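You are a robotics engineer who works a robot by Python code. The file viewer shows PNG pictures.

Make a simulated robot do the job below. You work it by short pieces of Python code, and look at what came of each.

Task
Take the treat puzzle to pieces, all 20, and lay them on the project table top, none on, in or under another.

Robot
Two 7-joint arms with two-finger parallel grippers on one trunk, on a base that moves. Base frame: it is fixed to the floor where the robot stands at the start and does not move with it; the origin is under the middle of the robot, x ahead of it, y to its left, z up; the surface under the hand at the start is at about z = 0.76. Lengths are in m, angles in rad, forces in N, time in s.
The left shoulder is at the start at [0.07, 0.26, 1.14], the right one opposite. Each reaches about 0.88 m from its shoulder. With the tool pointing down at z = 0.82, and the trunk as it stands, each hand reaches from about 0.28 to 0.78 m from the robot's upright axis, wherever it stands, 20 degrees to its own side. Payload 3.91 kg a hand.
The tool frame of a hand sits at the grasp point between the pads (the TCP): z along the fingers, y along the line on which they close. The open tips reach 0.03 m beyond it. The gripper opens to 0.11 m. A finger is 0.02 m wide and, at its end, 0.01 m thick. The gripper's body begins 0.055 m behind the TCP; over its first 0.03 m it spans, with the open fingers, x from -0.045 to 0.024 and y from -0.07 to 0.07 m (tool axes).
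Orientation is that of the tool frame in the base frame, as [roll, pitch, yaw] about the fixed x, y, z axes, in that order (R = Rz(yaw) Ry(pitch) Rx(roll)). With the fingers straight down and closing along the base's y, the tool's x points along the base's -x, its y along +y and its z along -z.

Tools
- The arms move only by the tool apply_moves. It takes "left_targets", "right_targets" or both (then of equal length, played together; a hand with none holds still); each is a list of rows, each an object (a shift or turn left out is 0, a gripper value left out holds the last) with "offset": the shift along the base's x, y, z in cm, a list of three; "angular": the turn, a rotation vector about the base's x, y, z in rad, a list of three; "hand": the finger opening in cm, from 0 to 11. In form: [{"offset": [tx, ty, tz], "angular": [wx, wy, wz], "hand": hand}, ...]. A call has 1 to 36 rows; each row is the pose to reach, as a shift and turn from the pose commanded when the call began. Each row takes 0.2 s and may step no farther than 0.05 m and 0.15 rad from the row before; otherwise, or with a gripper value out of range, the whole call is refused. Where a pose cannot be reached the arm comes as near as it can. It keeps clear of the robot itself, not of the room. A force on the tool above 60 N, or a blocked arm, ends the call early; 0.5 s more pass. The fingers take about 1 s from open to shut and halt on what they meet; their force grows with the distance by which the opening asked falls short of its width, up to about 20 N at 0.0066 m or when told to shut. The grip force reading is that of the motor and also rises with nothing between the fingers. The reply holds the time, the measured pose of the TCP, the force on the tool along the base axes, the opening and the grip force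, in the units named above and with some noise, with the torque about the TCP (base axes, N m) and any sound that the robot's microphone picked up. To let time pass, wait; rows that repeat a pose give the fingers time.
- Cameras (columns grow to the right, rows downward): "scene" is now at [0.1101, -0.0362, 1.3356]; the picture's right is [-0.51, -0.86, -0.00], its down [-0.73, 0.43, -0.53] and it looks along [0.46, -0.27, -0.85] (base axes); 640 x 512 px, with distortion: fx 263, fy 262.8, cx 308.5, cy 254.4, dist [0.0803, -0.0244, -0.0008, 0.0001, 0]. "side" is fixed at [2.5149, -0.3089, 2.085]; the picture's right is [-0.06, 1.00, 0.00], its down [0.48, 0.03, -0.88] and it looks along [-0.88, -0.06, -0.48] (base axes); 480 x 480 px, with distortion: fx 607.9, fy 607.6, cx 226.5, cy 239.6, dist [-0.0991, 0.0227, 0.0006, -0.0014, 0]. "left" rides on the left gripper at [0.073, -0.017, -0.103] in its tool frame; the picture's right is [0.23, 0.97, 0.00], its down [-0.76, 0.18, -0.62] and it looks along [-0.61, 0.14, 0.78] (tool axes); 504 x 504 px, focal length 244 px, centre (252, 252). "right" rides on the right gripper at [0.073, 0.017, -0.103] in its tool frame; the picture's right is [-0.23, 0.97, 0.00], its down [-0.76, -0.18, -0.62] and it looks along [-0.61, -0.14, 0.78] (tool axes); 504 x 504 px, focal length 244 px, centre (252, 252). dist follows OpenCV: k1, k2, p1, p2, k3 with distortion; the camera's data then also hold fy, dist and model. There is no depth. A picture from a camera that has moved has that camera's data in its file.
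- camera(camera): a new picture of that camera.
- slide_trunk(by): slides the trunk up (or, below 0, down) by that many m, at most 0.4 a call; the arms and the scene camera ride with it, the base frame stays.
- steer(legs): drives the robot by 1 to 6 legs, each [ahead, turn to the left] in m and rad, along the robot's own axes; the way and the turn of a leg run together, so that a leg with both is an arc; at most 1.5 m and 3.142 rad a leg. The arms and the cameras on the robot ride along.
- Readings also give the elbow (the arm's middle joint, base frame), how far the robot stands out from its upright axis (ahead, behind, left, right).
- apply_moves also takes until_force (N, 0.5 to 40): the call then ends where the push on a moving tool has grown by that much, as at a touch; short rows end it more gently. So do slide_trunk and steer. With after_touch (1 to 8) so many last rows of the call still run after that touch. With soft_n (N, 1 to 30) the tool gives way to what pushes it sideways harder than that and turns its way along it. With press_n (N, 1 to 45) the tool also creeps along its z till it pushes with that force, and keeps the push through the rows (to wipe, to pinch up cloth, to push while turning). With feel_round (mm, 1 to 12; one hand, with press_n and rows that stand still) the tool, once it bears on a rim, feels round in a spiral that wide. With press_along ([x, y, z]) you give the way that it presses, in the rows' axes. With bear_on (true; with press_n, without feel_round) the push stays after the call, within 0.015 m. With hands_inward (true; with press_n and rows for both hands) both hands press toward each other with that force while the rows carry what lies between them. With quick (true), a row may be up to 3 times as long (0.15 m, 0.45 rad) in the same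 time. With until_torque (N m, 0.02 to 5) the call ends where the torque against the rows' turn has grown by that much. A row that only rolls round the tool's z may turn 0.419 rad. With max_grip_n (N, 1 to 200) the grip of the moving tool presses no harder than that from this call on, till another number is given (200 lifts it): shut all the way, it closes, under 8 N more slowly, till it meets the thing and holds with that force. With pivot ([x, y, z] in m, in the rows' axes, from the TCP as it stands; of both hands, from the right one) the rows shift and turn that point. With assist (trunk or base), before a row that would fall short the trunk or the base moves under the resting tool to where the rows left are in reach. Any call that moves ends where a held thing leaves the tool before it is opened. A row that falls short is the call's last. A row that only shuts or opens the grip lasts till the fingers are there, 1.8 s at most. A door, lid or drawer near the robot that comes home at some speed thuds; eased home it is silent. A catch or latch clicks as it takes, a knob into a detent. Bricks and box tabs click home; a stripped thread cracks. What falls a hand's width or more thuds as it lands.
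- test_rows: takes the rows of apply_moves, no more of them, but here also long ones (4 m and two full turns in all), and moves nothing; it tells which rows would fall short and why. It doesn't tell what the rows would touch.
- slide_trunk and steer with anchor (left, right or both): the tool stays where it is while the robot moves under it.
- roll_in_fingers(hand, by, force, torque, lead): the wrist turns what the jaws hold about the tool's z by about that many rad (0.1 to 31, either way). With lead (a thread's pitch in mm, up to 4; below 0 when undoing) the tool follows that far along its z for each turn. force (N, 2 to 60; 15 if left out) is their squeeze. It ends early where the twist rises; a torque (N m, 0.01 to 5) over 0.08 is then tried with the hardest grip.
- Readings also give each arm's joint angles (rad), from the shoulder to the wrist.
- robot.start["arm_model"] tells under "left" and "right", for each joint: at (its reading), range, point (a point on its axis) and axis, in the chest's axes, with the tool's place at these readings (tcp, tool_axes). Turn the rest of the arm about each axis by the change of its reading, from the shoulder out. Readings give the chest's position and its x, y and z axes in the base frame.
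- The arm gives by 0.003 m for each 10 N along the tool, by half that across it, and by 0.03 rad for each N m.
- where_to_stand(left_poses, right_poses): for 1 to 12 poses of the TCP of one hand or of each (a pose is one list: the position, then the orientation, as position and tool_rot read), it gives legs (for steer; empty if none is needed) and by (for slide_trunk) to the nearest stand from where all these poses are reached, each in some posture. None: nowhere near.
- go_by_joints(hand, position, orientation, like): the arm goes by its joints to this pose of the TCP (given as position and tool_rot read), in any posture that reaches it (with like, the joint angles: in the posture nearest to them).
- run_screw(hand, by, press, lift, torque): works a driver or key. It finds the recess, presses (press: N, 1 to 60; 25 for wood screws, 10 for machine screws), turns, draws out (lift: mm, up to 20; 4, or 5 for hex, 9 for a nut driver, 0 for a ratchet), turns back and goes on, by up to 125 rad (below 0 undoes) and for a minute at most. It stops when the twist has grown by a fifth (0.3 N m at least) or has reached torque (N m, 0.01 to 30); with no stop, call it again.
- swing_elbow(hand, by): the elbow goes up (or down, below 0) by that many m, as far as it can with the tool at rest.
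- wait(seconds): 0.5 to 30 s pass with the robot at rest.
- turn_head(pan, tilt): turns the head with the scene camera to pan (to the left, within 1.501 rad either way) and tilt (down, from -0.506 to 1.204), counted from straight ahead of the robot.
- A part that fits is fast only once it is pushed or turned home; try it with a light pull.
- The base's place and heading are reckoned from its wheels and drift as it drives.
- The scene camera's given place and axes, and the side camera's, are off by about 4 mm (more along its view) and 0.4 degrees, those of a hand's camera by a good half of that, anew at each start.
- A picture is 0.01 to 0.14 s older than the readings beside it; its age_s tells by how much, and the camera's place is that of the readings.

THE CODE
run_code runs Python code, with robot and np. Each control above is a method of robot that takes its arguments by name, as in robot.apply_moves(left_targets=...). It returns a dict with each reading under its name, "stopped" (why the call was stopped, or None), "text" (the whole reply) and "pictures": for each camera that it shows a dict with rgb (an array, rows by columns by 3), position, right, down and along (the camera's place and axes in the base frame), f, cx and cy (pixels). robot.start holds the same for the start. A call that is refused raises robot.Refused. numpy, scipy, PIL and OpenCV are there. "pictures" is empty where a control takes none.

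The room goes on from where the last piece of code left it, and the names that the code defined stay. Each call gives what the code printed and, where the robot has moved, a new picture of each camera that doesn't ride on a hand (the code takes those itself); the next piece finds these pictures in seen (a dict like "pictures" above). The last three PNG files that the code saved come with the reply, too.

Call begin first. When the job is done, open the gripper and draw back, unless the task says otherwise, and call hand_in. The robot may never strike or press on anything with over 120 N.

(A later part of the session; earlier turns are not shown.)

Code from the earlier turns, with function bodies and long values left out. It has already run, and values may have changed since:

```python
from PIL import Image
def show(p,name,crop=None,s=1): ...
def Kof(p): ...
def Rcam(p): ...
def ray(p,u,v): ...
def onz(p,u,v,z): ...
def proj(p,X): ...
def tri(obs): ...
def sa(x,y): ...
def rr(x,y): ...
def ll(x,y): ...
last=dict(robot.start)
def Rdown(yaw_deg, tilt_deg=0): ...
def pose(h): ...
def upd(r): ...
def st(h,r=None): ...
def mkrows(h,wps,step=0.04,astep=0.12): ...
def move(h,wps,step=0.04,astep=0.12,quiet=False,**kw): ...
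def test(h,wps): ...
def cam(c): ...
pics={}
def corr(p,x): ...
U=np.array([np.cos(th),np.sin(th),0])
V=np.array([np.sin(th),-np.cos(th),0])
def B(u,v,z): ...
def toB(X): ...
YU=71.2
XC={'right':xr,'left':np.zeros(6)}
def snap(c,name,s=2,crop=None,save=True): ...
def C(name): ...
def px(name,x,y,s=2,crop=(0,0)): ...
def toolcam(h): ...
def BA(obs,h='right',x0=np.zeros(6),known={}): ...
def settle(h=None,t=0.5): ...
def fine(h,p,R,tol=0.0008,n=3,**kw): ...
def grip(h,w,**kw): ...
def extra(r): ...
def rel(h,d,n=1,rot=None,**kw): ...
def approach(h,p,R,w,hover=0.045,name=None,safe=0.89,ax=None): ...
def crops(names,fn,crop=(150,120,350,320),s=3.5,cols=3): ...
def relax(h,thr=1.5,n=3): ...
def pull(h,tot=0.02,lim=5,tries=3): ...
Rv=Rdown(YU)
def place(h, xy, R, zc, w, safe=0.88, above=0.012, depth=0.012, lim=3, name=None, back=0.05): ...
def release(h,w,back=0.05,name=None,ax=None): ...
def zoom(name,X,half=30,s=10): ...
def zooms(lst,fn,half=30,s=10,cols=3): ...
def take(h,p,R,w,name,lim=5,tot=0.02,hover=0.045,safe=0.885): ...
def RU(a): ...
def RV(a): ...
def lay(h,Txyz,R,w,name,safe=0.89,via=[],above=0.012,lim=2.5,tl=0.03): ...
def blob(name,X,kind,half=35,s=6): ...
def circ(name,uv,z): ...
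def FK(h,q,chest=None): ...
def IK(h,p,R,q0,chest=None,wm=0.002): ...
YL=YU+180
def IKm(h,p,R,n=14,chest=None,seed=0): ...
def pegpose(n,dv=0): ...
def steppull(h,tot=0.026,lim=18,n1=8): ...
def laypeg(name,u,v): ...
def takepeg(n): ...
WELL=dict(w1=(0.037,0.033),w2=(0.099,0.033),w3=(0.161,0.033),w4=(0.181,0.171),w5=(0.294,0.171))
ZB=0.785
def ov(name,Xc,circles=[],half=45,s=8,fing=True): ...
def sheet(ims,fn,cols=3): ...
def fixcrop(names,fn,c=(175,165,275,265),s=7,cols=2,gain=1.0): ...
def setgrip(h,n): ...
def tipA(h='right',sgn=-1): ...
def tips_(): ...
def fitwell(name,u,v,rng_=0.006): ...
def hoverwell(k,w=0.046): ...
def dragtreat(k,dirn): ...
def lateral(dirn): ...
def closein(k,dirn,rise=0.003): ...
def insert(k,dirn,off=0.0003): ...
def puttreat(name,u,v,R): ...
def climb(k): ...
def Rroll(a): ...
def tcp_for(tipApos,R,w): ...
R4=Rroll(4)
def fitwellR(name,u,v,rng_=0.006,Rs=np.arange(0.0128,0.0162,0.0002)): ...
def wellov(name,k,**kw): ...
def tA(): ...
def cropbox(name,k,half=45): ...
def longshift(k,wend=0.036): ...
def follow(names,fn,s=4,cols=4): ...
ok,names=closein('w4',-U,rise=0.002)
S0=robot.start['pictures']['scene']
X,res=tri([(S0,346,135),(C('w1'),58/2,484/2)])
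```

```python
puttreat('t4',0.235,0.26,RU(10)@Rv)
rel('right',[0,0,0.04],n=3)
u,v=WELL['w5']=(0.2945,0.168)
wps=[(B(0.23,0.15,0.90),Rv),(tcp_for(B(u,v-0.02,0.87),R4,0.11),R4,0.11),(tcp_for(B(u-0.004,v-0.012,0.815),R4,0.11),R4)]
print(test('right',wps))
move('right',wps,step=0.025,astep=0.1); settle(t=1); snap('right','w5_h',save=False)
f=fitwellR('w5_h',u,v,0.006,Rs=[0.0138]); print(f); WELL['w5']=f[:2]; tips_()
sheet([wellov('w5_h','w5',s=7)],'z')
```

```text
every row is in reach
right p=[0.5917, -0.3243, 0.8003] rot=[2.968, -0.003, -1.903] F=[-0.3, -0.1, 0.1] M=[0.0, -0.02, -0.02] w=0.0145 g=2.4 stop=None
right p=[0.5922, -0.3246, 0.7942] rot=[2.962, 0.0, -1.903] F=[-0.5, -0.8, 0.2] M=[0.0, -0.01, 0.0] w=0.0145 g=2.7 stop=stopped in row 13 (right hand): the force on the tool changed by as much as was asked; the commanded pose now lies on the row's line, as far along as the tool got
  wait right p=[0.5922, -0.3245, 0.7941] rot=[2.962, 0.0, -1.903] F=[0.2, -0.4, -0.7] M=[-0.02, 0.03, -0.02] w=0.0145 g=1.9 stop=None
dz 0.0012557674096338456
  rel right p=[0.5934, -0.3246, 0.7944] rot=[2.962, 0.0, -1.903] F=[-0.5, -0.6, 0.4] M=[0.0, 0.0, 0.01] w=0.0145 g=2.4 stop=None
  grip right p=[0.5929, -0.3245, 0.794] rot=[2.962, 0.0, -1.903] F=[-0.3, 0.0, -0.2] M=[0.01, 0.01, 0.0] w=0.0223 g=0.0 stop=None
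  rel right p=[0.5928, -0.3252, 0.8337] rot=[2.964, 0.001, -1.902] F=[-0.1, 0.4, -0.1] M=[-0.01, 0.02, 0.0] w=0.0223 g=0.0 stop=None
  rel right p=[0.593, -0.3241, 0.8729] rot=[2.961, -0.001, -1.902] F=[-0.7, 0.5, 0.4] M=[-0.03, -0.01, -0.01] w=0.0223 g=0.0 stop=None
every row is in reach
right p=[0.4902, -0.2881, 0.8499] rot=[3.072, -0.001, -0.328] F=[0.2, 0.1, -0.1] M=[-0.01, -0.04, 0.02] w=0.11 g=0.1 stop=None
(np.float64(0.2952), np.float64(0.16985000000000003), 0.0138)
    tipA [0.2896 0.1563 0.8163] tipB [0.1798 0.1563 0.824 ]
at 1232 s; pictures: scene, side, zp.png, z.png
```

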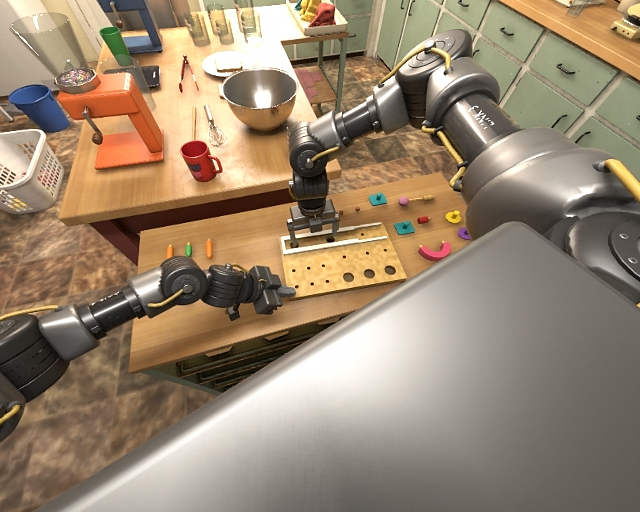

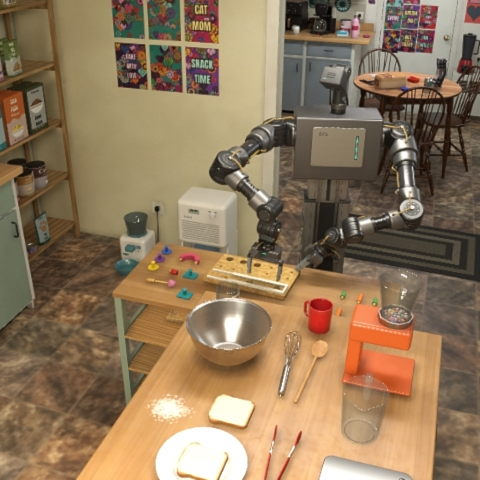

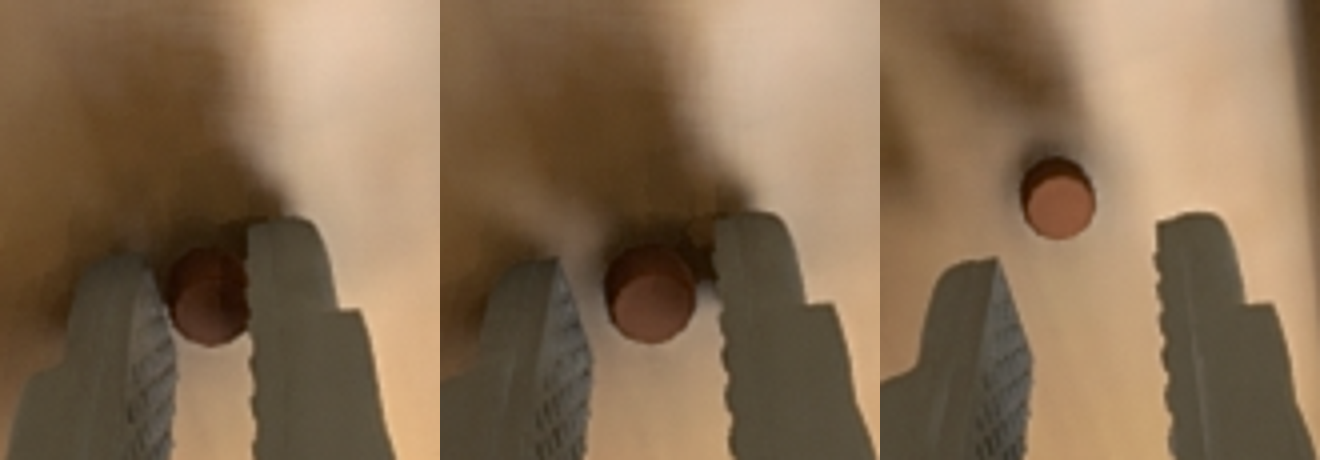

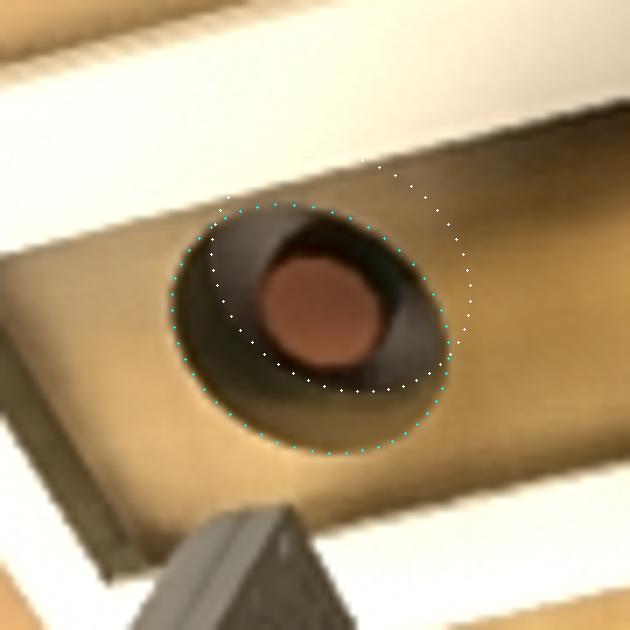

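```python
u,v=WELL['w5']
pa=pose('right')[0]+tipA(); d=B(u-0.0025,v-0.001,ZB+0.016)-pa
rel('right',d,n=6); settle(); snap('right','w5_h2',save=False); tips_()
rel('right',[0,0,-0.013],n=6,until_force=2); settle()
r=rel('right',[0,0,-0.012],n=16,until_force=2); settle('right'); tips_()
if r['stopped'] and tA()[2]<0.783:
    rel('right',[0,0,-0.0003])
    r=rel('right',-U*0.008,n=12,until_force=4); settle('right'); tips_()
    rel('right',[0,0,0.0028],n=2); settle()
    rel('right',U*0.0115,n=6,rot=-V*np.radians(4.8),pivot=[float(x) for x in tipA()],until_force=3); settle('right'); tips_(); snap('right','w5_d2',save=False)
    f=fitwellR('w5_d2',*WELL['w5'],0.004,Rs=[0.0138]); print(f)
    sheet([wellov(n,'w5',s=7) for n in('w5_h2','w5_d2')],'z')
else:
    snap('right','w5_x',save=False); sheet([wellov(n,'w5',s=7) for n in('w5_h2','w5_x')],'z')
```

```text
rel right p=[0.5037, -0.2905, 0.8345] rot=[3.072, -0.001, -0.328] F=[-0.1, 0.2, 0.4] M=[0.01, -0.02, 0.04] w=0.11 g=0.1 stop=None
    tipA [0.2918 0.1696 0.8007] tipB [0.182  0.1696 0.8084]
  rel right p=[0.5033, -0.2882, 0.8218] rot=[3.072, -0.001, -0.328] F=[0.0, -1.1, -0.1] M=[-0.01, 0.01, 0.01] w=0.11 g=0.0 stop=None
  rel right p=[0.5029, -0.2902, 0.8139] rot=[3.074, -0.002, -0.327] F=[-0.4, 0.2, -0.4] M=[-0.01, 0.03, -0.02] w=0.11 g=0.1 stop=stopped in row 12 (right hand): the force on the tool changed by as much as was asked; the commanded pose now lies on the row's line, as far along as the tool got
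  wait right p=[0.503, -0.2902, 0.814] rot=[3.073, -0.001, -0.329] F=[0.0, 0.8, -0.2] M=[0.01, 0.01, 0.01] w=0.11 g=0.1 stop=None
    tipA [0.2918 0.1691 0.7803] tipB [0.1821 0.169  0.7878]
  rel right p=[0.5029, -0.2901, 0.8139] rot=[3.073, -0.001, -0.329] F=[-0.4, 0.6, -0.4] M=[-0.02, 0.01, 0.0] w=0.11 g=0.1 stop=None
  rel right p=[0.4995, -0.2959, 0.8137] rot=[3.076, -0.001, -0.329] F=[0.6, 0.4, 1.0] M=[0.11, -0.04, -0.02] w=0.11 g=0.1 stop=None
  wait right p=[0.4995, -0.2959, 0.8137] rot=[3.075, -0.001, -0.329] F=[-0.4, 0.9, 1.2] M=[0.14, -0.02, -0.01] w=0.11 g=0.0 stop=None
    tipA [0.2854 0.1676 0.7801] tipB [0.1756 0.1675 0.7874]
  rel right p=[0.499, -0.2963, 0.8165] rot=[3.07, -0.002, -0.33] F=[0.2, -0.4, -0.6] M=[0.04, -0.02, -0.02] w=0.11 g=0.0 stop=None
  rel right p=[0.5065, -0.2822, 0.8224] rot=[2.986, 0.001, -0.326] F=[0.0, -0.2, -0.4] M=[0.0, 0.03, 0.01] w=0.11 g=0.1 stop=None
  wait right p=[0.5065, -0.2822, 0.8225] rot=[2.986, 0.001, -0.326] F=[-1.2, 0.9, 1.0] M=[-0.02, 0.0, 0.03] w=0.11 g=0.0 stop=None
    tipA [0.2974 0.1696 0.7843] tipB [0.1887 0.1698 0.8014]
(np.float64(0.29355000000000003), np.float64(0.16885000000000003), 0.0138)
at 1247 s; pictures: scene, side, z.png
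```

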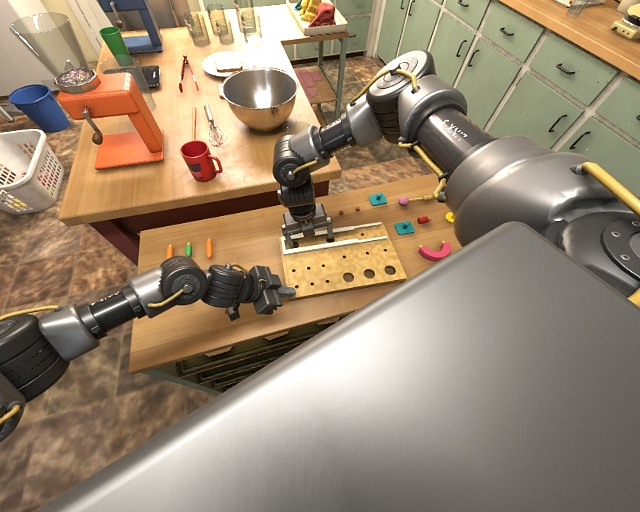

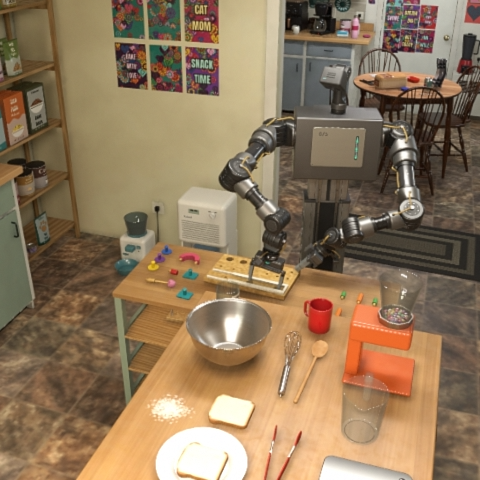

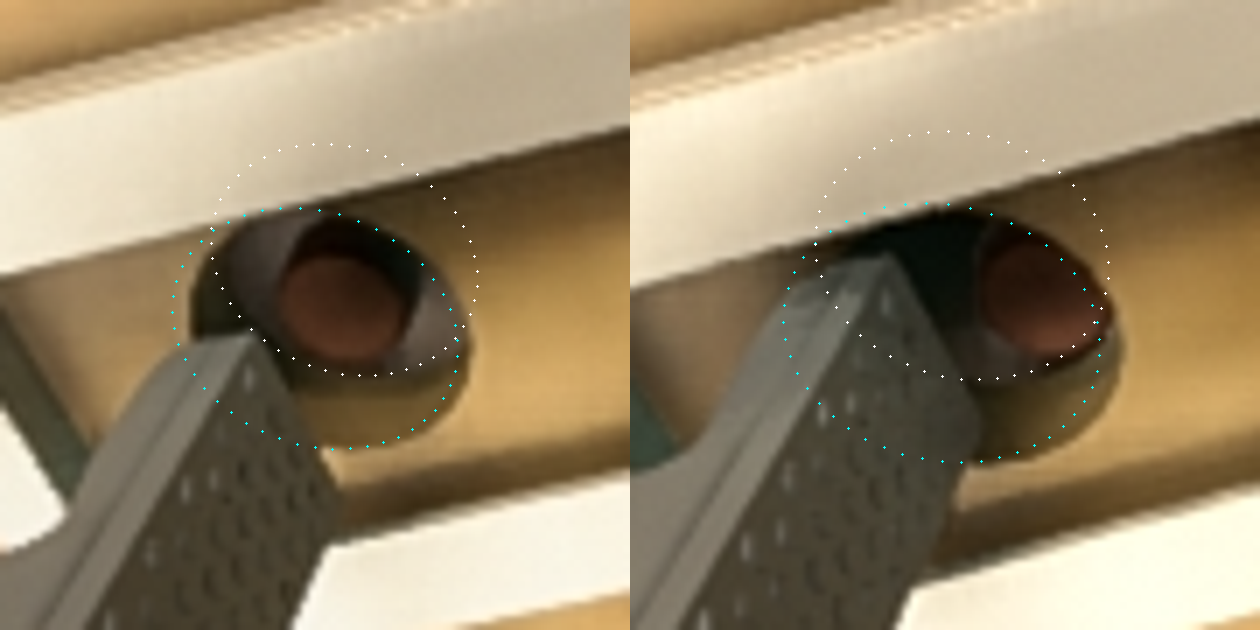

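```python
WELL['w5']=(0.2935,0.1688)
rel('right',-U*0.003-V*0.0007,n=3); settle()
r=rel('right',[0,0,-0.016],n=24,until_force=2); settle('right'); tips_(); snap('right','w5_i',save=False)
if tA()[2]<0.773:
    grip('right',0.0,max_grip_n=3.5); settle('right',t=1.5); snap('right','w5_0',save=False)
    for i in range(3):
        rel('right',[0,0,0.0033],n=8); settle('right',t=1); snap('right',f'w5_{i+1}',save=False); tips_()
    follow(['w5_i']+[f'w5_{i}' for i in range(4)],'z',s=5,cols=3)
else: follow(['w5_i'],'z',s=7)
```

```text
rel right p=[0.5048, -0.2841, 0.8215] rot=[2.986, 0.001, -0.326] F=[-0.6, 0.0, 0.6] M=[0.05, 0.02, 0.0] w=0.11 g=0.0 stop=None
  rel right p=[0.5033, -0.2856, 0.8164] rot=[2.987, 0.001, -0.326] F=[-0.2, 1.4, 0.8] M=[0.03, -0.03, 0.02] w=0.11 g=0.0 stop=stopped in row 9 (right hand): the force on the tool changed by as much as was asked; the commanded pose now lies on the row's line, as far along as the tool got
  wait right p=[0.5034, -0.2856, 0.8165] rot=[2.987, 0.001, -0.326] F=[-0.3, 0.4, 0.9] M=[0.03, -0.01, 0.02] w=0.11 g=0.1 stop=None
    tipA [0.2932 0.1677 0.7784] tipB [0.1845 0.168  0.7953]
at 1251 s; pictures: scene, side, z.png
```

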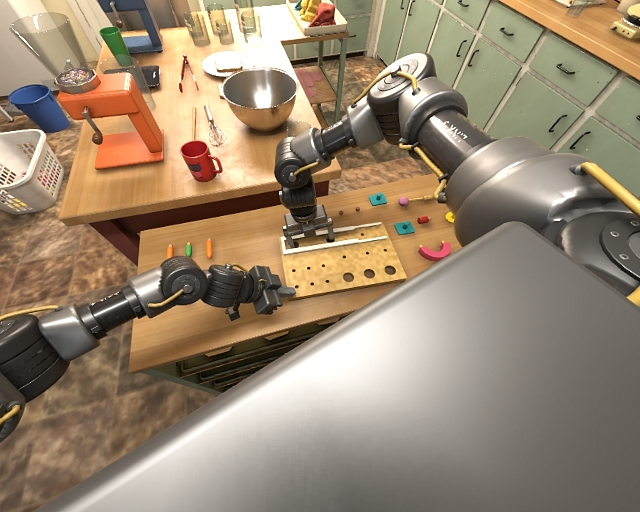

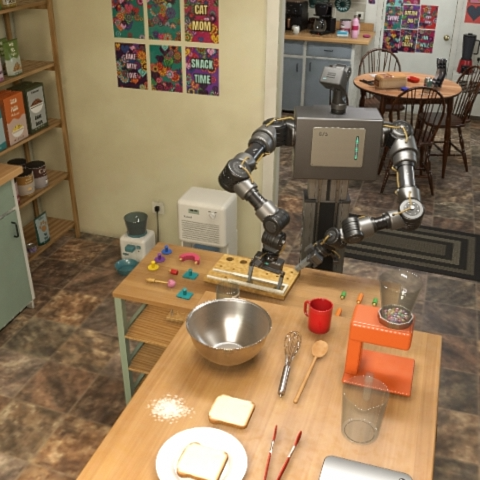

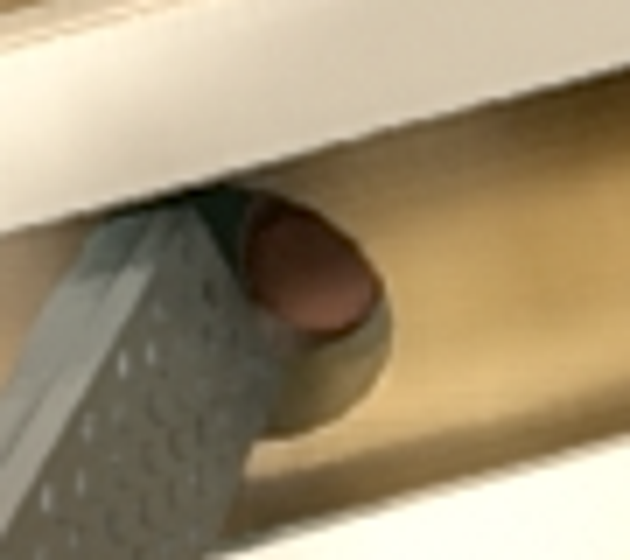

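```python
rel('right',U*0.0014+[0,0,0.0005],n=2); settle()
r=rel('right',[0,0,-0.011],n=18,until_force=2); settle('right'); tips_(); snap('right','w5_i',save=False)
if tA()[2]<0.773:
    grip('right',0.0,max_grip_n=3.5); settle('right',t=1.5); snap('right','w5_0',save=False)
    for i in range(3):
        rel('right',[0,0,0.0033],n=8); settle('right',t=1); snap('right',f'w5_{i+1}',save=False); tips_()
    follow(['w5_i']+[f'w5_{i}' for i in range(4)],'z',s=5,cols=3)
else: follow(['w5_i'],'z',s=7)
```

```text
rel right p=[0.5034, -0.2836, 0.818] rot=[2.986, 0.001, -0.326] F=[0.4, 1.3, -0.3] M=[0.0, 0.01, 0.0] w=0.11 g=0.1 stop=None
  rel right p=[0.5041, -0.2837, 0.8098] rot=[2.987, 0.001, -0.326] F=[-0.7, -0.5, 0.1] M=[0.0, -0.02, 0.01] w=0.11 g=0.0 stop=stopped in row 15 (right hand): the force on the tool changed by as much as was asked; the commanded pose now lies on the row's line, as far along as the tool got
  wait right p=[0.504, -0.2837, 0.8096] rot=[2.986, 0.001, -0.326] F=[0.0, 0.0, 0.0] M=[-0.03, -0.01, -0.01] w=0.11 g=0.0 stop=None
    tipA [0.2952 0.1677 0.7714] tipB [0.1865 0.1679 0.7885]
  grip right p=[0.5029, -0.2811, 0.8102] rot=[2.994, -0.004, -0.326] F=[1.6, 5.5, -1.0] M=[0.23, -0.06, 0.0] w=0.1015 g=2.6 stop=None
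  wait right p=[0.5029, -0.2811, 0.8102] rot=[2.994, -0.004, -0.326] F=[1.1, 5.7, 0.2] M=[0.17, -0.03, 0.02] w=0.1015 g=2.5 stop=None
  rel right p=[0.5046, -0.2809, 0.8121] rot=[2.993, -0.002, -0.326] F=[1.3, 6.3, -1.4] M=[0.14, -0.01, 0.0] w=0.1015 g=2.5 stop=None
  wait right p=[0.5046, -0.2809, 0.8122] rot=[2.993, -0.002, -0.326] F=[2.1, 5.3, -2.5] M=[0.13, -0.05, 0.03] w=0.1016 g=2.5 stop=None
    tipA [0.2941 0.1675 0.775 ] tipB [0.1936 0.1677 0.7901]
  rel right p=[0.5052, -0.281, 0.8168] rot=[2.994, -0.004, -0.326] F=[1.9, 5.6, -0.4] M=[0.15, -0.08, 0.0] w=0.1015 g=2.2 stop=None
  wait right p=[0.5053, -0.2811, 0.8168] rot=[2.994, -0.004, -0.326] F=[1.0, 4.2, 0.5] M=[0.1, -0.05, 0.04] w=0.1015 g=2.6 stop=None
    tipA [0.2942 0.1683 0.7797] tipB [0.1938 0.1684 0.7946]
  rel right p=[0.504, -0.2807, 0.8189] rot=[2.994, -0.004, -0.326] F=[2.4, 5.1, -1.1] M=[0.15, -0.08, 0.05] w=0.1016 g=3.0 stop=None
  wait right p=[0.5041, -0.2808, 0.8191] rot=[2.994, -0.004, -0.326] F=[1.2, 5.2, -1.3] M=[0.13, -0.05, -0.01] w=0.1015 g=2.6 stop=None
    tipA [0.2941 0.1671 0.782 ] tipB [0.1937 0.1672 0.7969]
at 1276 s; pictures: scene, side, z.png
```

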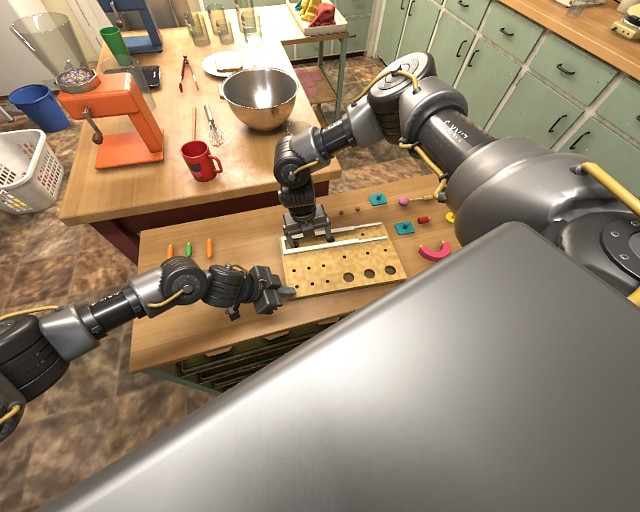

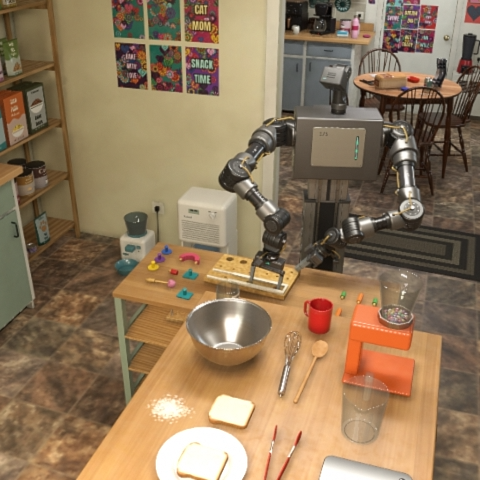

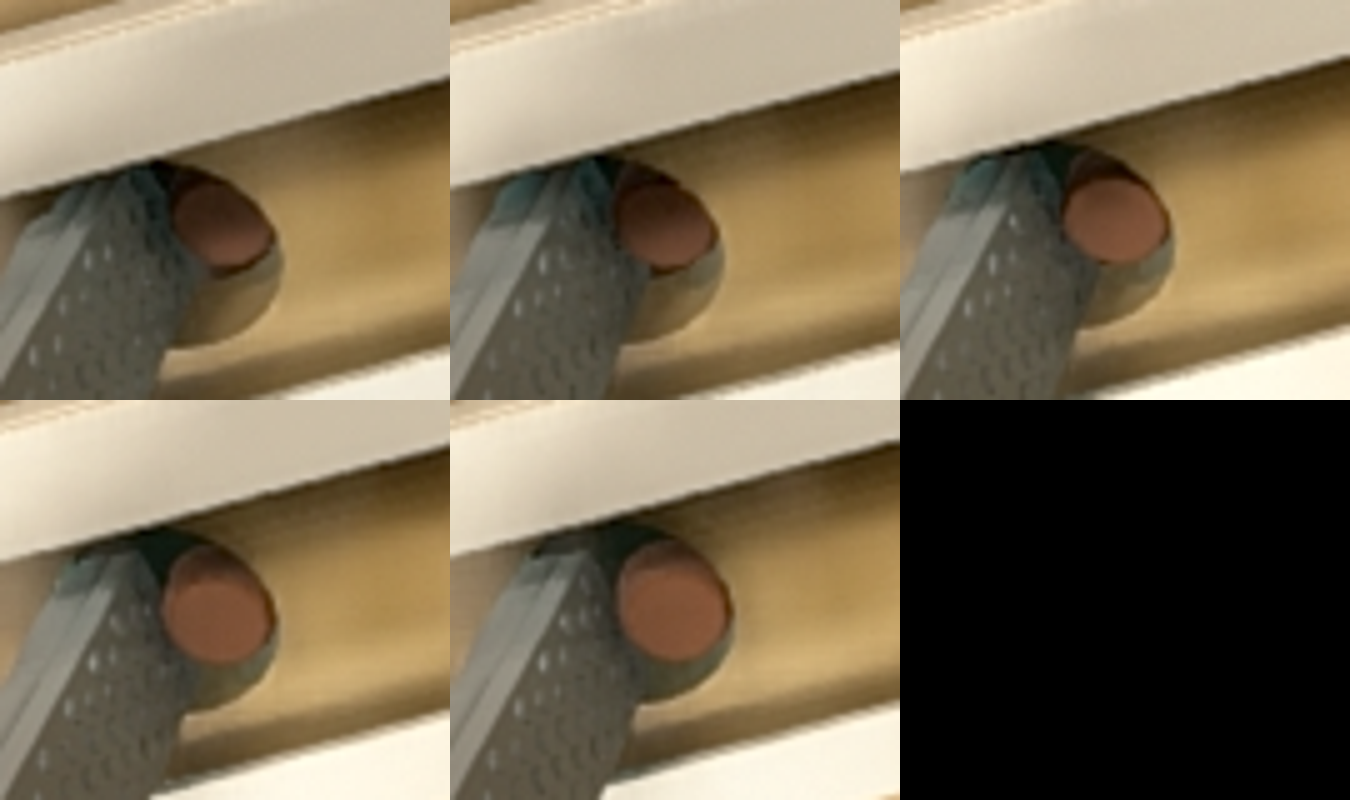

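```python
st('right'); st('left')
```

```text
at 1276 s; pictures: none, as the robot has not moved
```

```python
print(st('right')); print(st('left'))
names=longshift('w5'); follow(names,'z')
```

```text
right p=[0.5041, -0.2808, 0.8191] rot=[2.994, -0.004, -0.326] F=[1.2, 5.2, -1.3] M=[0.13, -0.05, -0.01] w=0.1015 g=2.6 stop=None
left p=[0.385, -0.1369, 0.8127] rot=[3.139, 0.748, 1.417] F=[-1.4, -0.5, 16.7] M=[-0.21, 0.05, -0.03] w=0.0 g=16.1 stop=None
0.0916 [1.7, 4.6, -0.3] [0.2931 0.1675 0.7834]
0.0804 [2.1, 4.7, 0.0] [0.2936 0.1672 0.7839]
0.0722 [1.8, 3.6, -0.2] [0.2932 0.1688 0.7841]
0.0634 [1.4, 3.1, -0.3] [0.2945 0.1685 0.7833]
0.0515 [2.0, 4.4, 0.5] [0.2923 0.1676 0.7819]
0.0419 [2.1, 4.2, -0.2] [0.2939 0.1685 0.7824]
0.0369 [1.5, 3.6, -0.5] [0.2935 0.168  0.7838]
at 1343 s; pictures: scene, side, z.png
```

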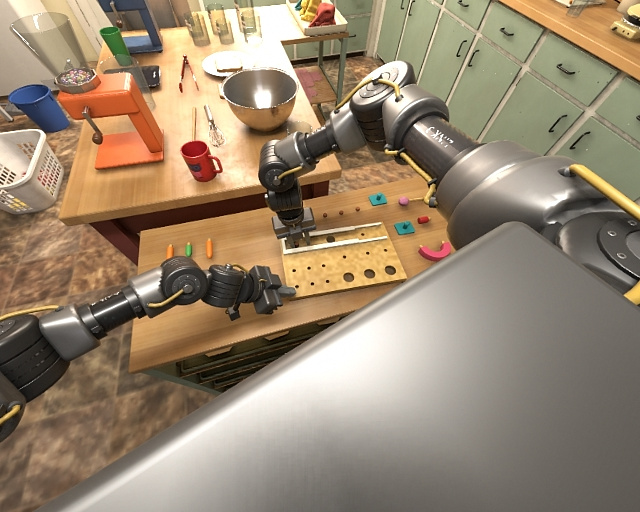

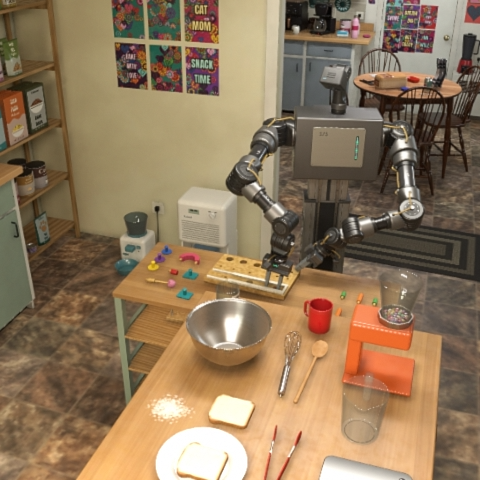

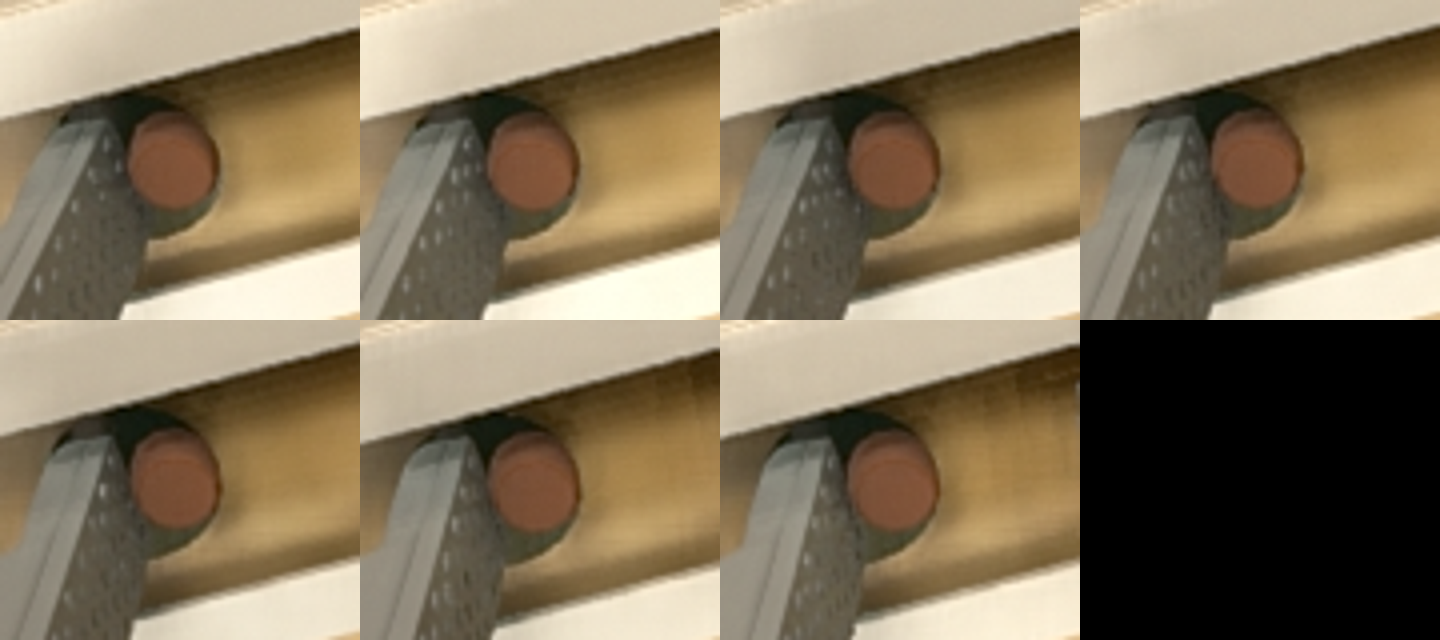

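```python
ok,names=closein('w5',-U,rise=0.002)
print(ok)
if ok:
    rel('right',[0,0,0.016],n=16); settle('right'); snap('right','w5_up',save=False); names.append('w5_up')
print(last['right_grip_width'])
follow(names,'z')
```

```text
rel right p=[0.5169, -0.2469, 0.8143] rot=[3.0, -0.005, -0.321] F=[0.5, 3.6, 0.0] M=[0.14, -0.04, 0.01] w=0.0278 g=1.6 stop=None
  wait right p=[0.5168, -0.2469, 0.8143] rot=[3.0, -0.005, -0.321] F=[0.8, 4.3, -0.7] M=[0.11, -0.03, 0.0] w=0.0278 g=2.1 stop=None
    tipA [0.294  0.1682 0.7826] tipB [0.2665 0.1684 0.7866]
  rel right p=[0.5178, -0.2435, 0.8164] rot=[2.995, -0.004, -0.323] F=[1.2, 4.7, 0.0] M=[0.13, -0.03, 0.02] w=0.0187 g=1.9 stop=None
  wait right p=[0.5178, -0.2436, 0.8164] rot=[2.995, -0.004, -0.323] F=[1.3, 3.5, -0.2] M=[0.16, -0.03, 0.02] w=0.0187 g=1.8 stop=None
    tipA [0.2928 0.1681 0.7854] tipB [0.2743 0.1682 0.7881]
  rel right p=[0.5192, -0.2413, 0.8153] rot=[2.99, 0.002, -0.323] F=[0.7, 1.1, 0.4] M=[0.09, -0.05, -0.02] w=0.0145 g=3.2 stop=None
  wait right p=[0.5192, -0.2413, 0.8153] rot=[2.99, 0.002, -0.323] F=[1.1, 2.8, 0.9] M=[0.09, -0.01, -0.03] w=0.0145 g=3.2 stop=None
    tipA [0.2932 0.1685 0.7845] tipB [0.2788 0.1686 0.7867]
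  rel right p=[0.5181, -0.2407, 0.8156] rot=[2.988, 0.002, -0.323] F=[0.4, 0.6, 0.3] M=[0.05, 0.0, 0.0] w=0.0145 g=3.5 stop=None
  wait right p=[0.5181, -0.2407, 0.8157] rot=[2.989, 0.002, -0.323] F=[0.5, 0.4, -0.2] M=[-0.01, -0.02, -0.01] w=0.0145 g=2.3 stop=None
    tipA [0.2933 0.1673 0.7849] tipB [0.279  0.1673 0.7872]
True
  rel right p=[0.5192, -0.2404, 0.8312] rot=[2.989, 0.002, -0.323] F=[-0.3, -0.1, 0.2] M=[0.01, -0.06, 0.0] w=0.0145 g=2.9 stop=None
  wait right p=[0.5191, -0.2404, 0.8312] rot=[2.989, 0.002, -0.323] F=[0.6, 0.3, 0.5] M=[-0.02, -0.02, -0.03] w=0.0145 g=2.8 stop=None
0.0145
at 1375 s; pictures: scene, side, z.png
```

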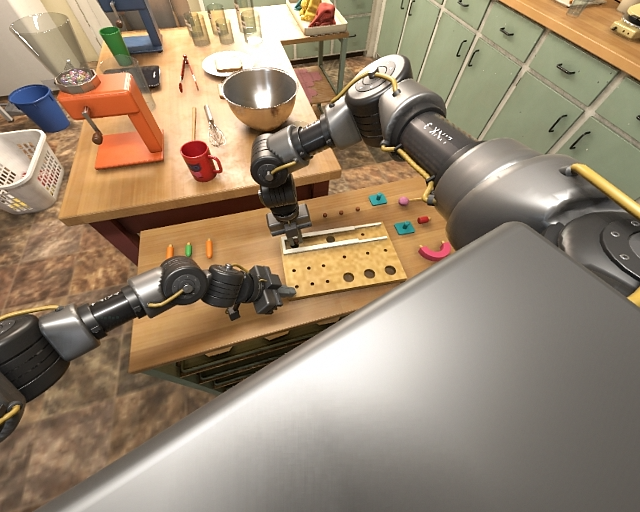

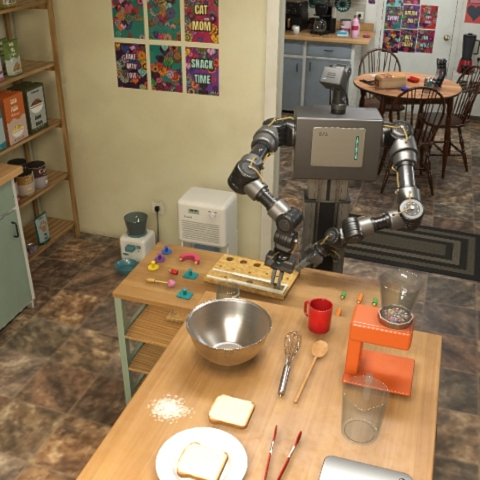

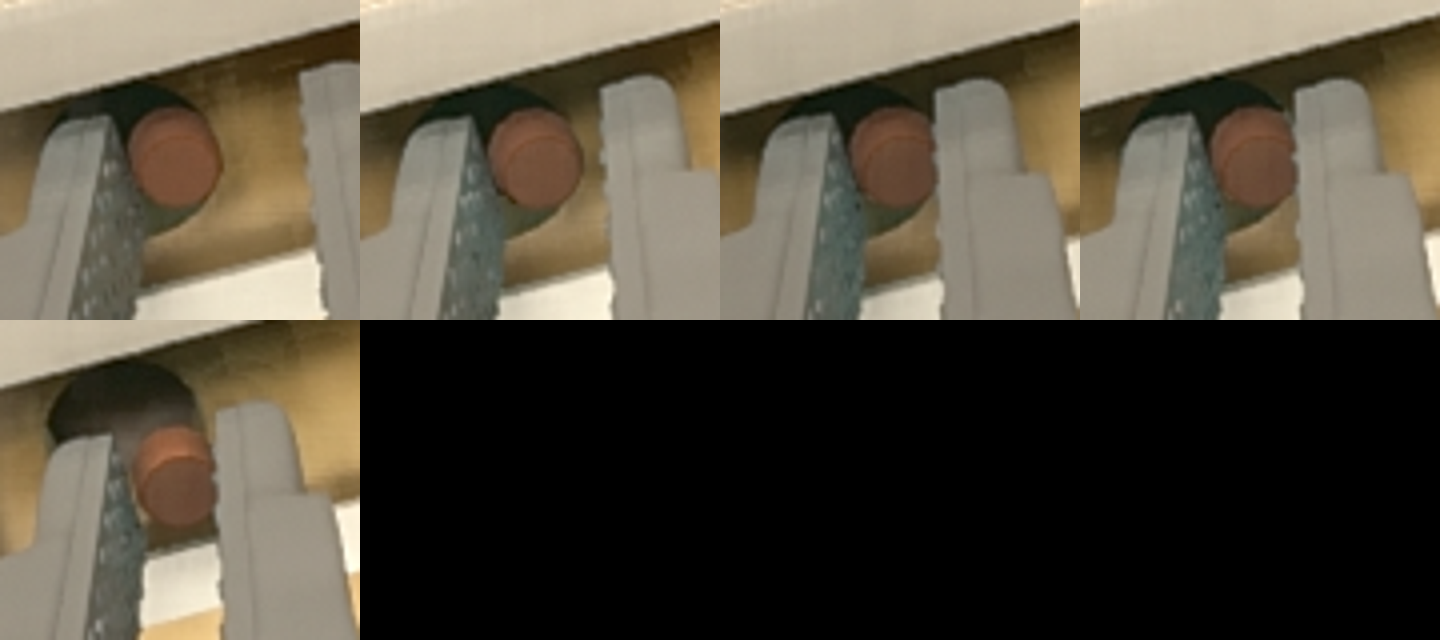

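```python
puttreat('t5',0.295,0.26,RU(10)@Rv)
```

```text
every row is in reach
right p=[0.6129, -0.2684, 0.8003] rot=[2.966, -0.001, -1.903] F=[0.4, 0.8, -0.5] M=[0.0, 0.02, -0.02] w=0.0145 g=2.9 stop=None
right p=[0.6117, -0.2687, 0.7933] rot=[2.966, -0.001, -1.902] F=[0.4, -0.6, -0.3] M=[0.01, -0.03, 0.01] w=0.0145 g=2.6 stop=stopped in row 12 (right hand): the force on the tool changed by as much as was asked; the commanded pose now lies on the row's line, as far along as the tool got
  wait right p=[0.6114, -0.2687, 0.7931] rot=[2.966, -0.001, -1.903] F=[0.3, 0.6, 0.6] M=[-0.02, 0.0, 0.01] w=0.0145 g=2.9 stop=None
dz 0.0002557674096338447
  rel right p=[0.6116, -0.2691, 0.7935] rot=[2.966, -0.001, -1.903] F=[-0.1, -0.3, 0.3] M=[0.0, 0.0, -0.03] w=0.0145 g=2.4 stop=None
  grip right p=[0.6096, -0.2691, 0.7945] rot=[2.966, -0.001, -1.903] F=[-0.3, -0.3, -0.4] M=[0.03, 0.01, 0.0] w=0.0234 g=0.1 stop=None
  rel right p=[0.6111, -0.2683, 0.8354] rot=[2.968, -0.001, -1.903] F=[-0.4, 0.2, 0.2] M=[-0.02, 0.01, -0.01] w=0.0234 g=0.1 stop=None
at 1389 s; pictures: scene, side, zp.png
```

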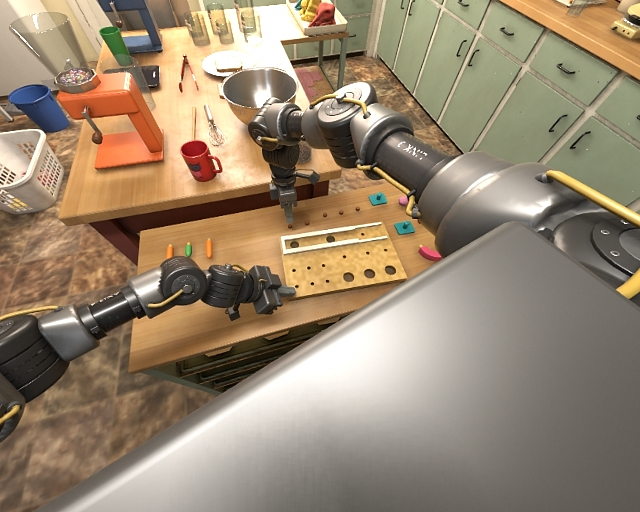

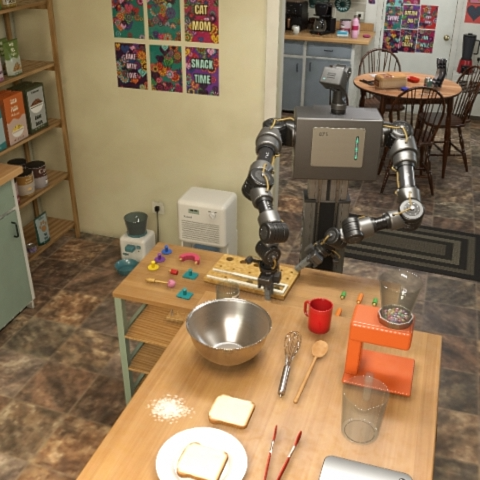

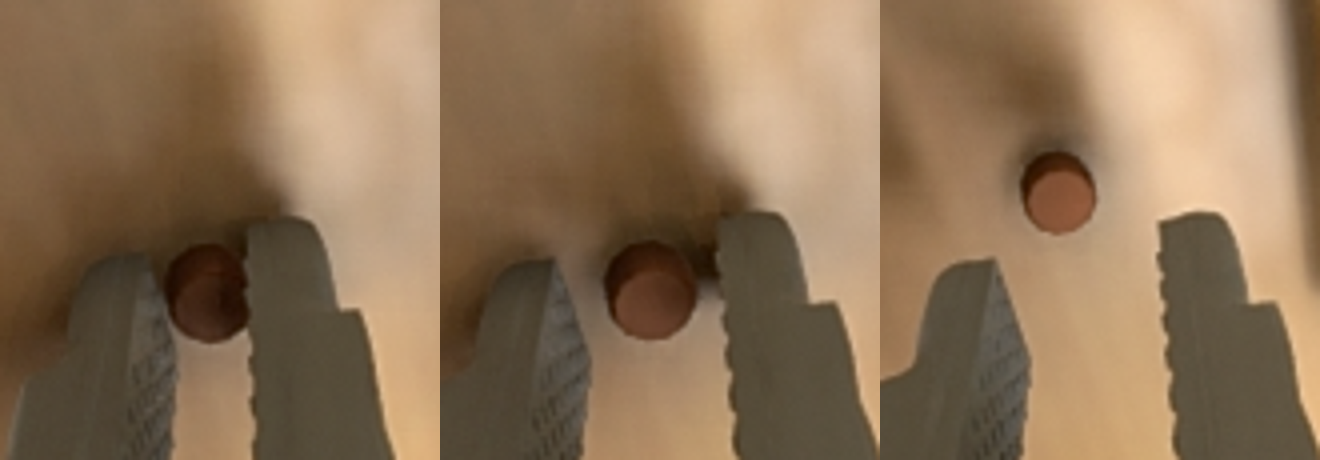

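```python
rel('left',[0,0,0.012],n=6); rel('left',[0,0,0.08],n=5)
q,Rq=pose('right')
Rs=Rdown(YU,0) if False else Rv
print(YU,YL,Rv)
wps=[(np.r_[q[:2],0.92],Rq),(B(0.2,0.13,0.98),Rv)]
print(test('right',wps))
print(pose('left'))
```

```text
rel left p=[0.3837, -0.1365, 0.8182] rot=[-3.14, 0.73, 1.422] F=[0.8, -0.4, 0.2] M=[0.02, 0.01, -0.01] w=0.0 g=16.0 stop=None
  rel left p=[0.384, -0.1362, 0.8994] rot=[-3.14, 0.73, 1.42] F=[-0.5, -0.2, 0.4] M=[-0.07, -0.01, -0.01] w=0.0 g=16.2 stop=None
71.2 251.2 [[-0.3223 -0.9466  0.    ]
 [-0.9466  0.3223  0.    ]
 [ 0.      0.     -1.    ]]
every row is in reach
(array([ 0.384 , -0.1362,  0.8994]), array([[ 0.1119,  0.9885, -0.1018],
       [ 0.7367, -0.1513, -0.6591],
       [-0.6669, -0.0012, -0.7452]]))
at 1392 s; pictures: scene, side
```

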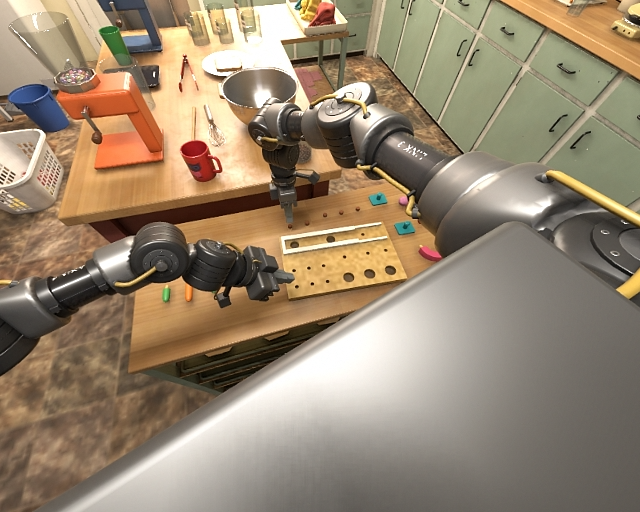

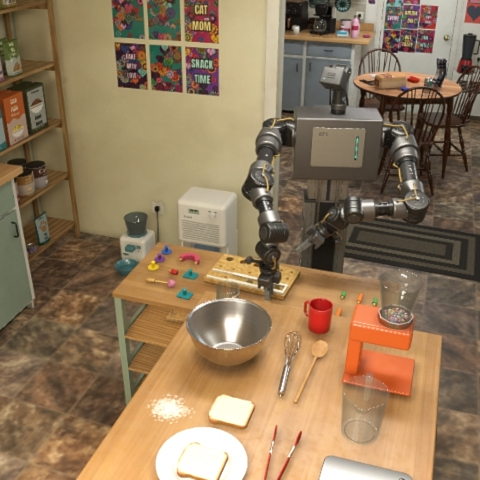

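```python
pl,Rl=pose('left')
wl=[(pl+[0,0,0.06],Rl),(B(0.52,0.03,1.02),Rl)]
t=test('left',wl); print(t)
if 'every row' in t: move('left',wl,step=0.025)
grip('left',0.08,max_grip_n=200)
move('right',wps,step=0.025,astep=0.08)
grip('right',0.11,max_grip_n=200); settle()
snap('right','sv_board'); snap('left','sv_left')
```

```text
every row is in reach
left p=[0.4637, 0.0215, 1.0188] rot=[-3.14, 0.73, 1.42] F=[0.0, 0.1, -0.5] M=[0.0, -0.01, 0.01] w=0.0 g=15.9 stop=None
  grip left p=[0.4637, 0.0217, 1.0183] rot=[-3.14, 0.73, 1.42] F=[0.6, 0.0, 0.1] M=[0.0, -0.02, -0.01] w=0.0795 g=0.1 stop=None
right p=[0.4537, -0.3156, 0.979] rot=[-3.136, -0.002, -1.9] F=[0.2, -0.3, 0.8] M=[-0.03, 0.01, 0.02] w=0.0234 g=0.1 stop=None
  grip right p=[0.4515, -0.3151, 0.9806] rot=[3.141, -0.002, -1.893] F=[0.9, -0.1, -0.1] M=[0.02, 0.01, 0.0] w=0.1099 g=0.0 stop=None
at 1401 s; pictures: scene, side, sv_board.png, sv_left.png
```

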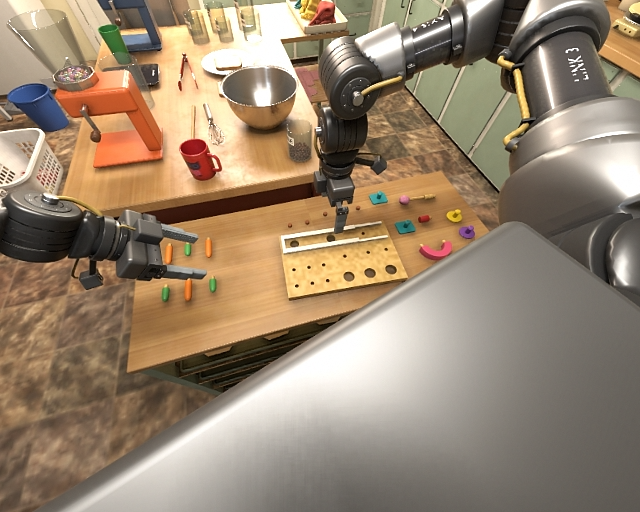

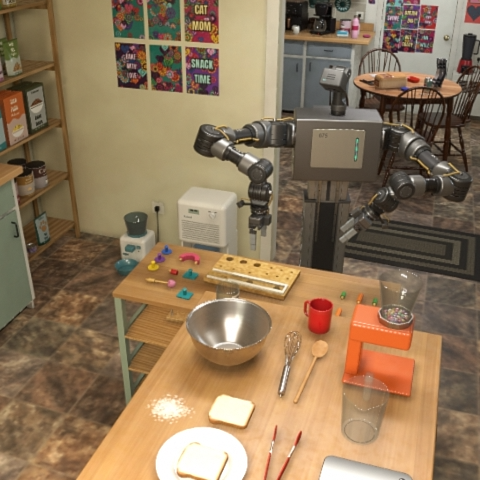

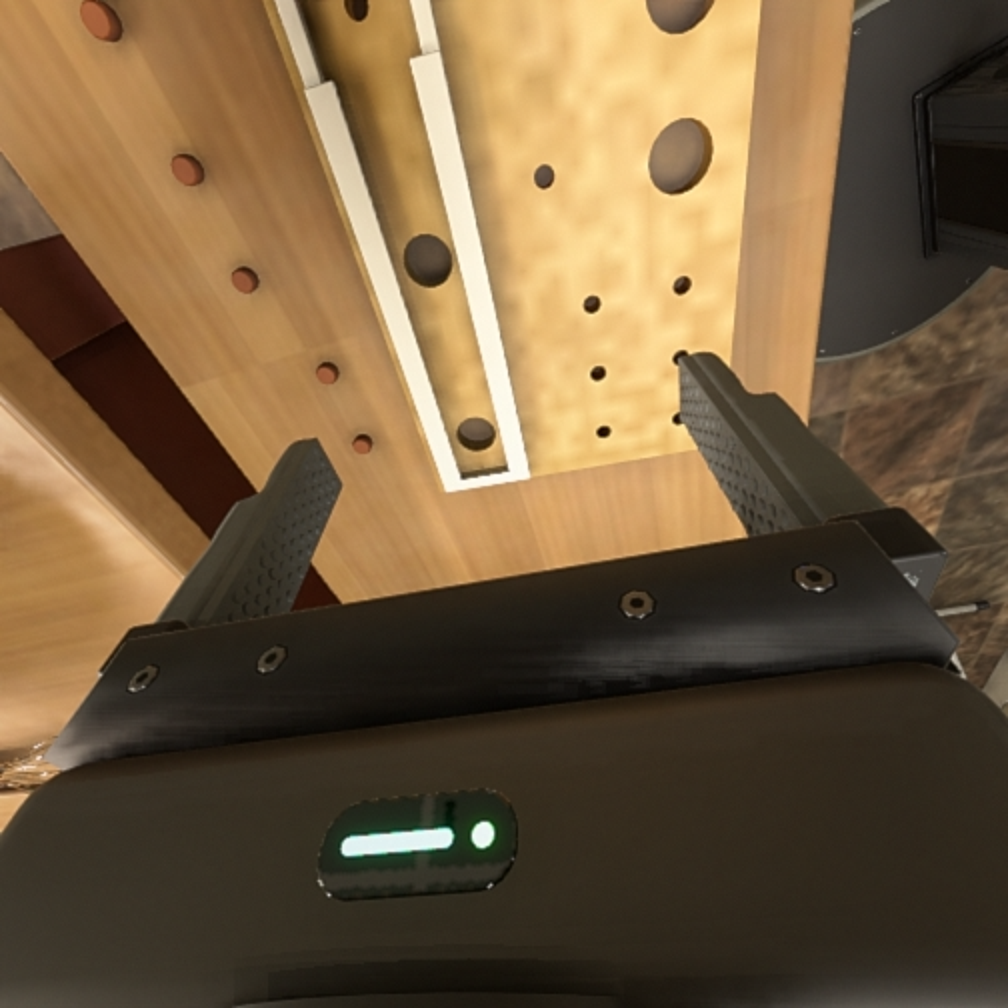

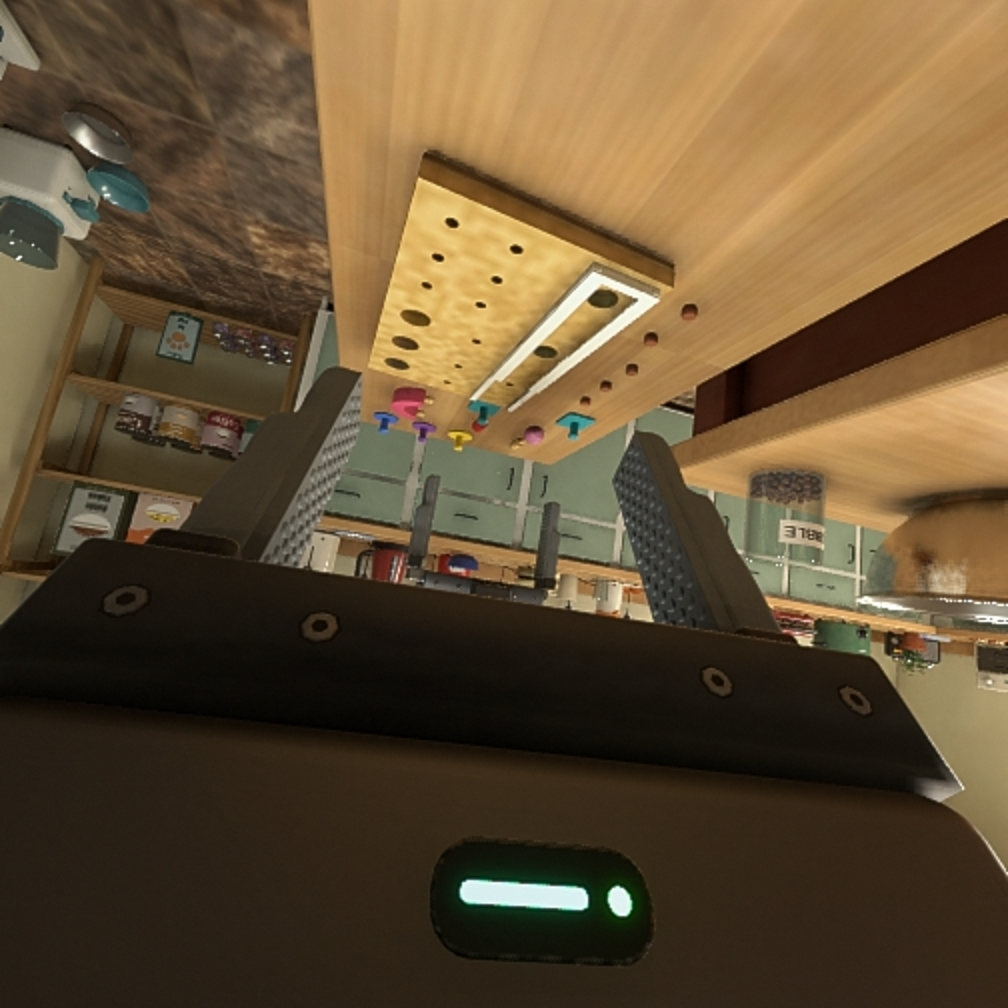

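```python
for nm,(u,v) in [('sv_b2',(0.09,0.13)),('sv_r',(-0.14,0.15))]:
    w=[(B(u,v,1.0),Rv)]
    t=test('right',w); print(t)
    if 'every row' in t:
        move('right',w,step=0.025); settle(); snap('right',nm,crop=(0,0,504,320),s=3)
```

```text
every row is in reach
right p=[0.4201, -0.4191, 1.0007] rot=[3.142, -0.001, -1.898] F=[0.5, -0.5, -0.7] M=[0.01, -0.03, -0.02] w=0.1099 g=0.2 stop=None
every row is in reach
right p=[0.3616, -0.6418, 0.9988] rot=[3.142, 0.0, -1.898] F=[-0.5, 0.4, -0.4] M=[0.02, -0.01, -0.03] w=0.1099 g=0.0 stop=None
at 1406 s; pictures: scene, side, sv_b2.png, sv_r.png
```

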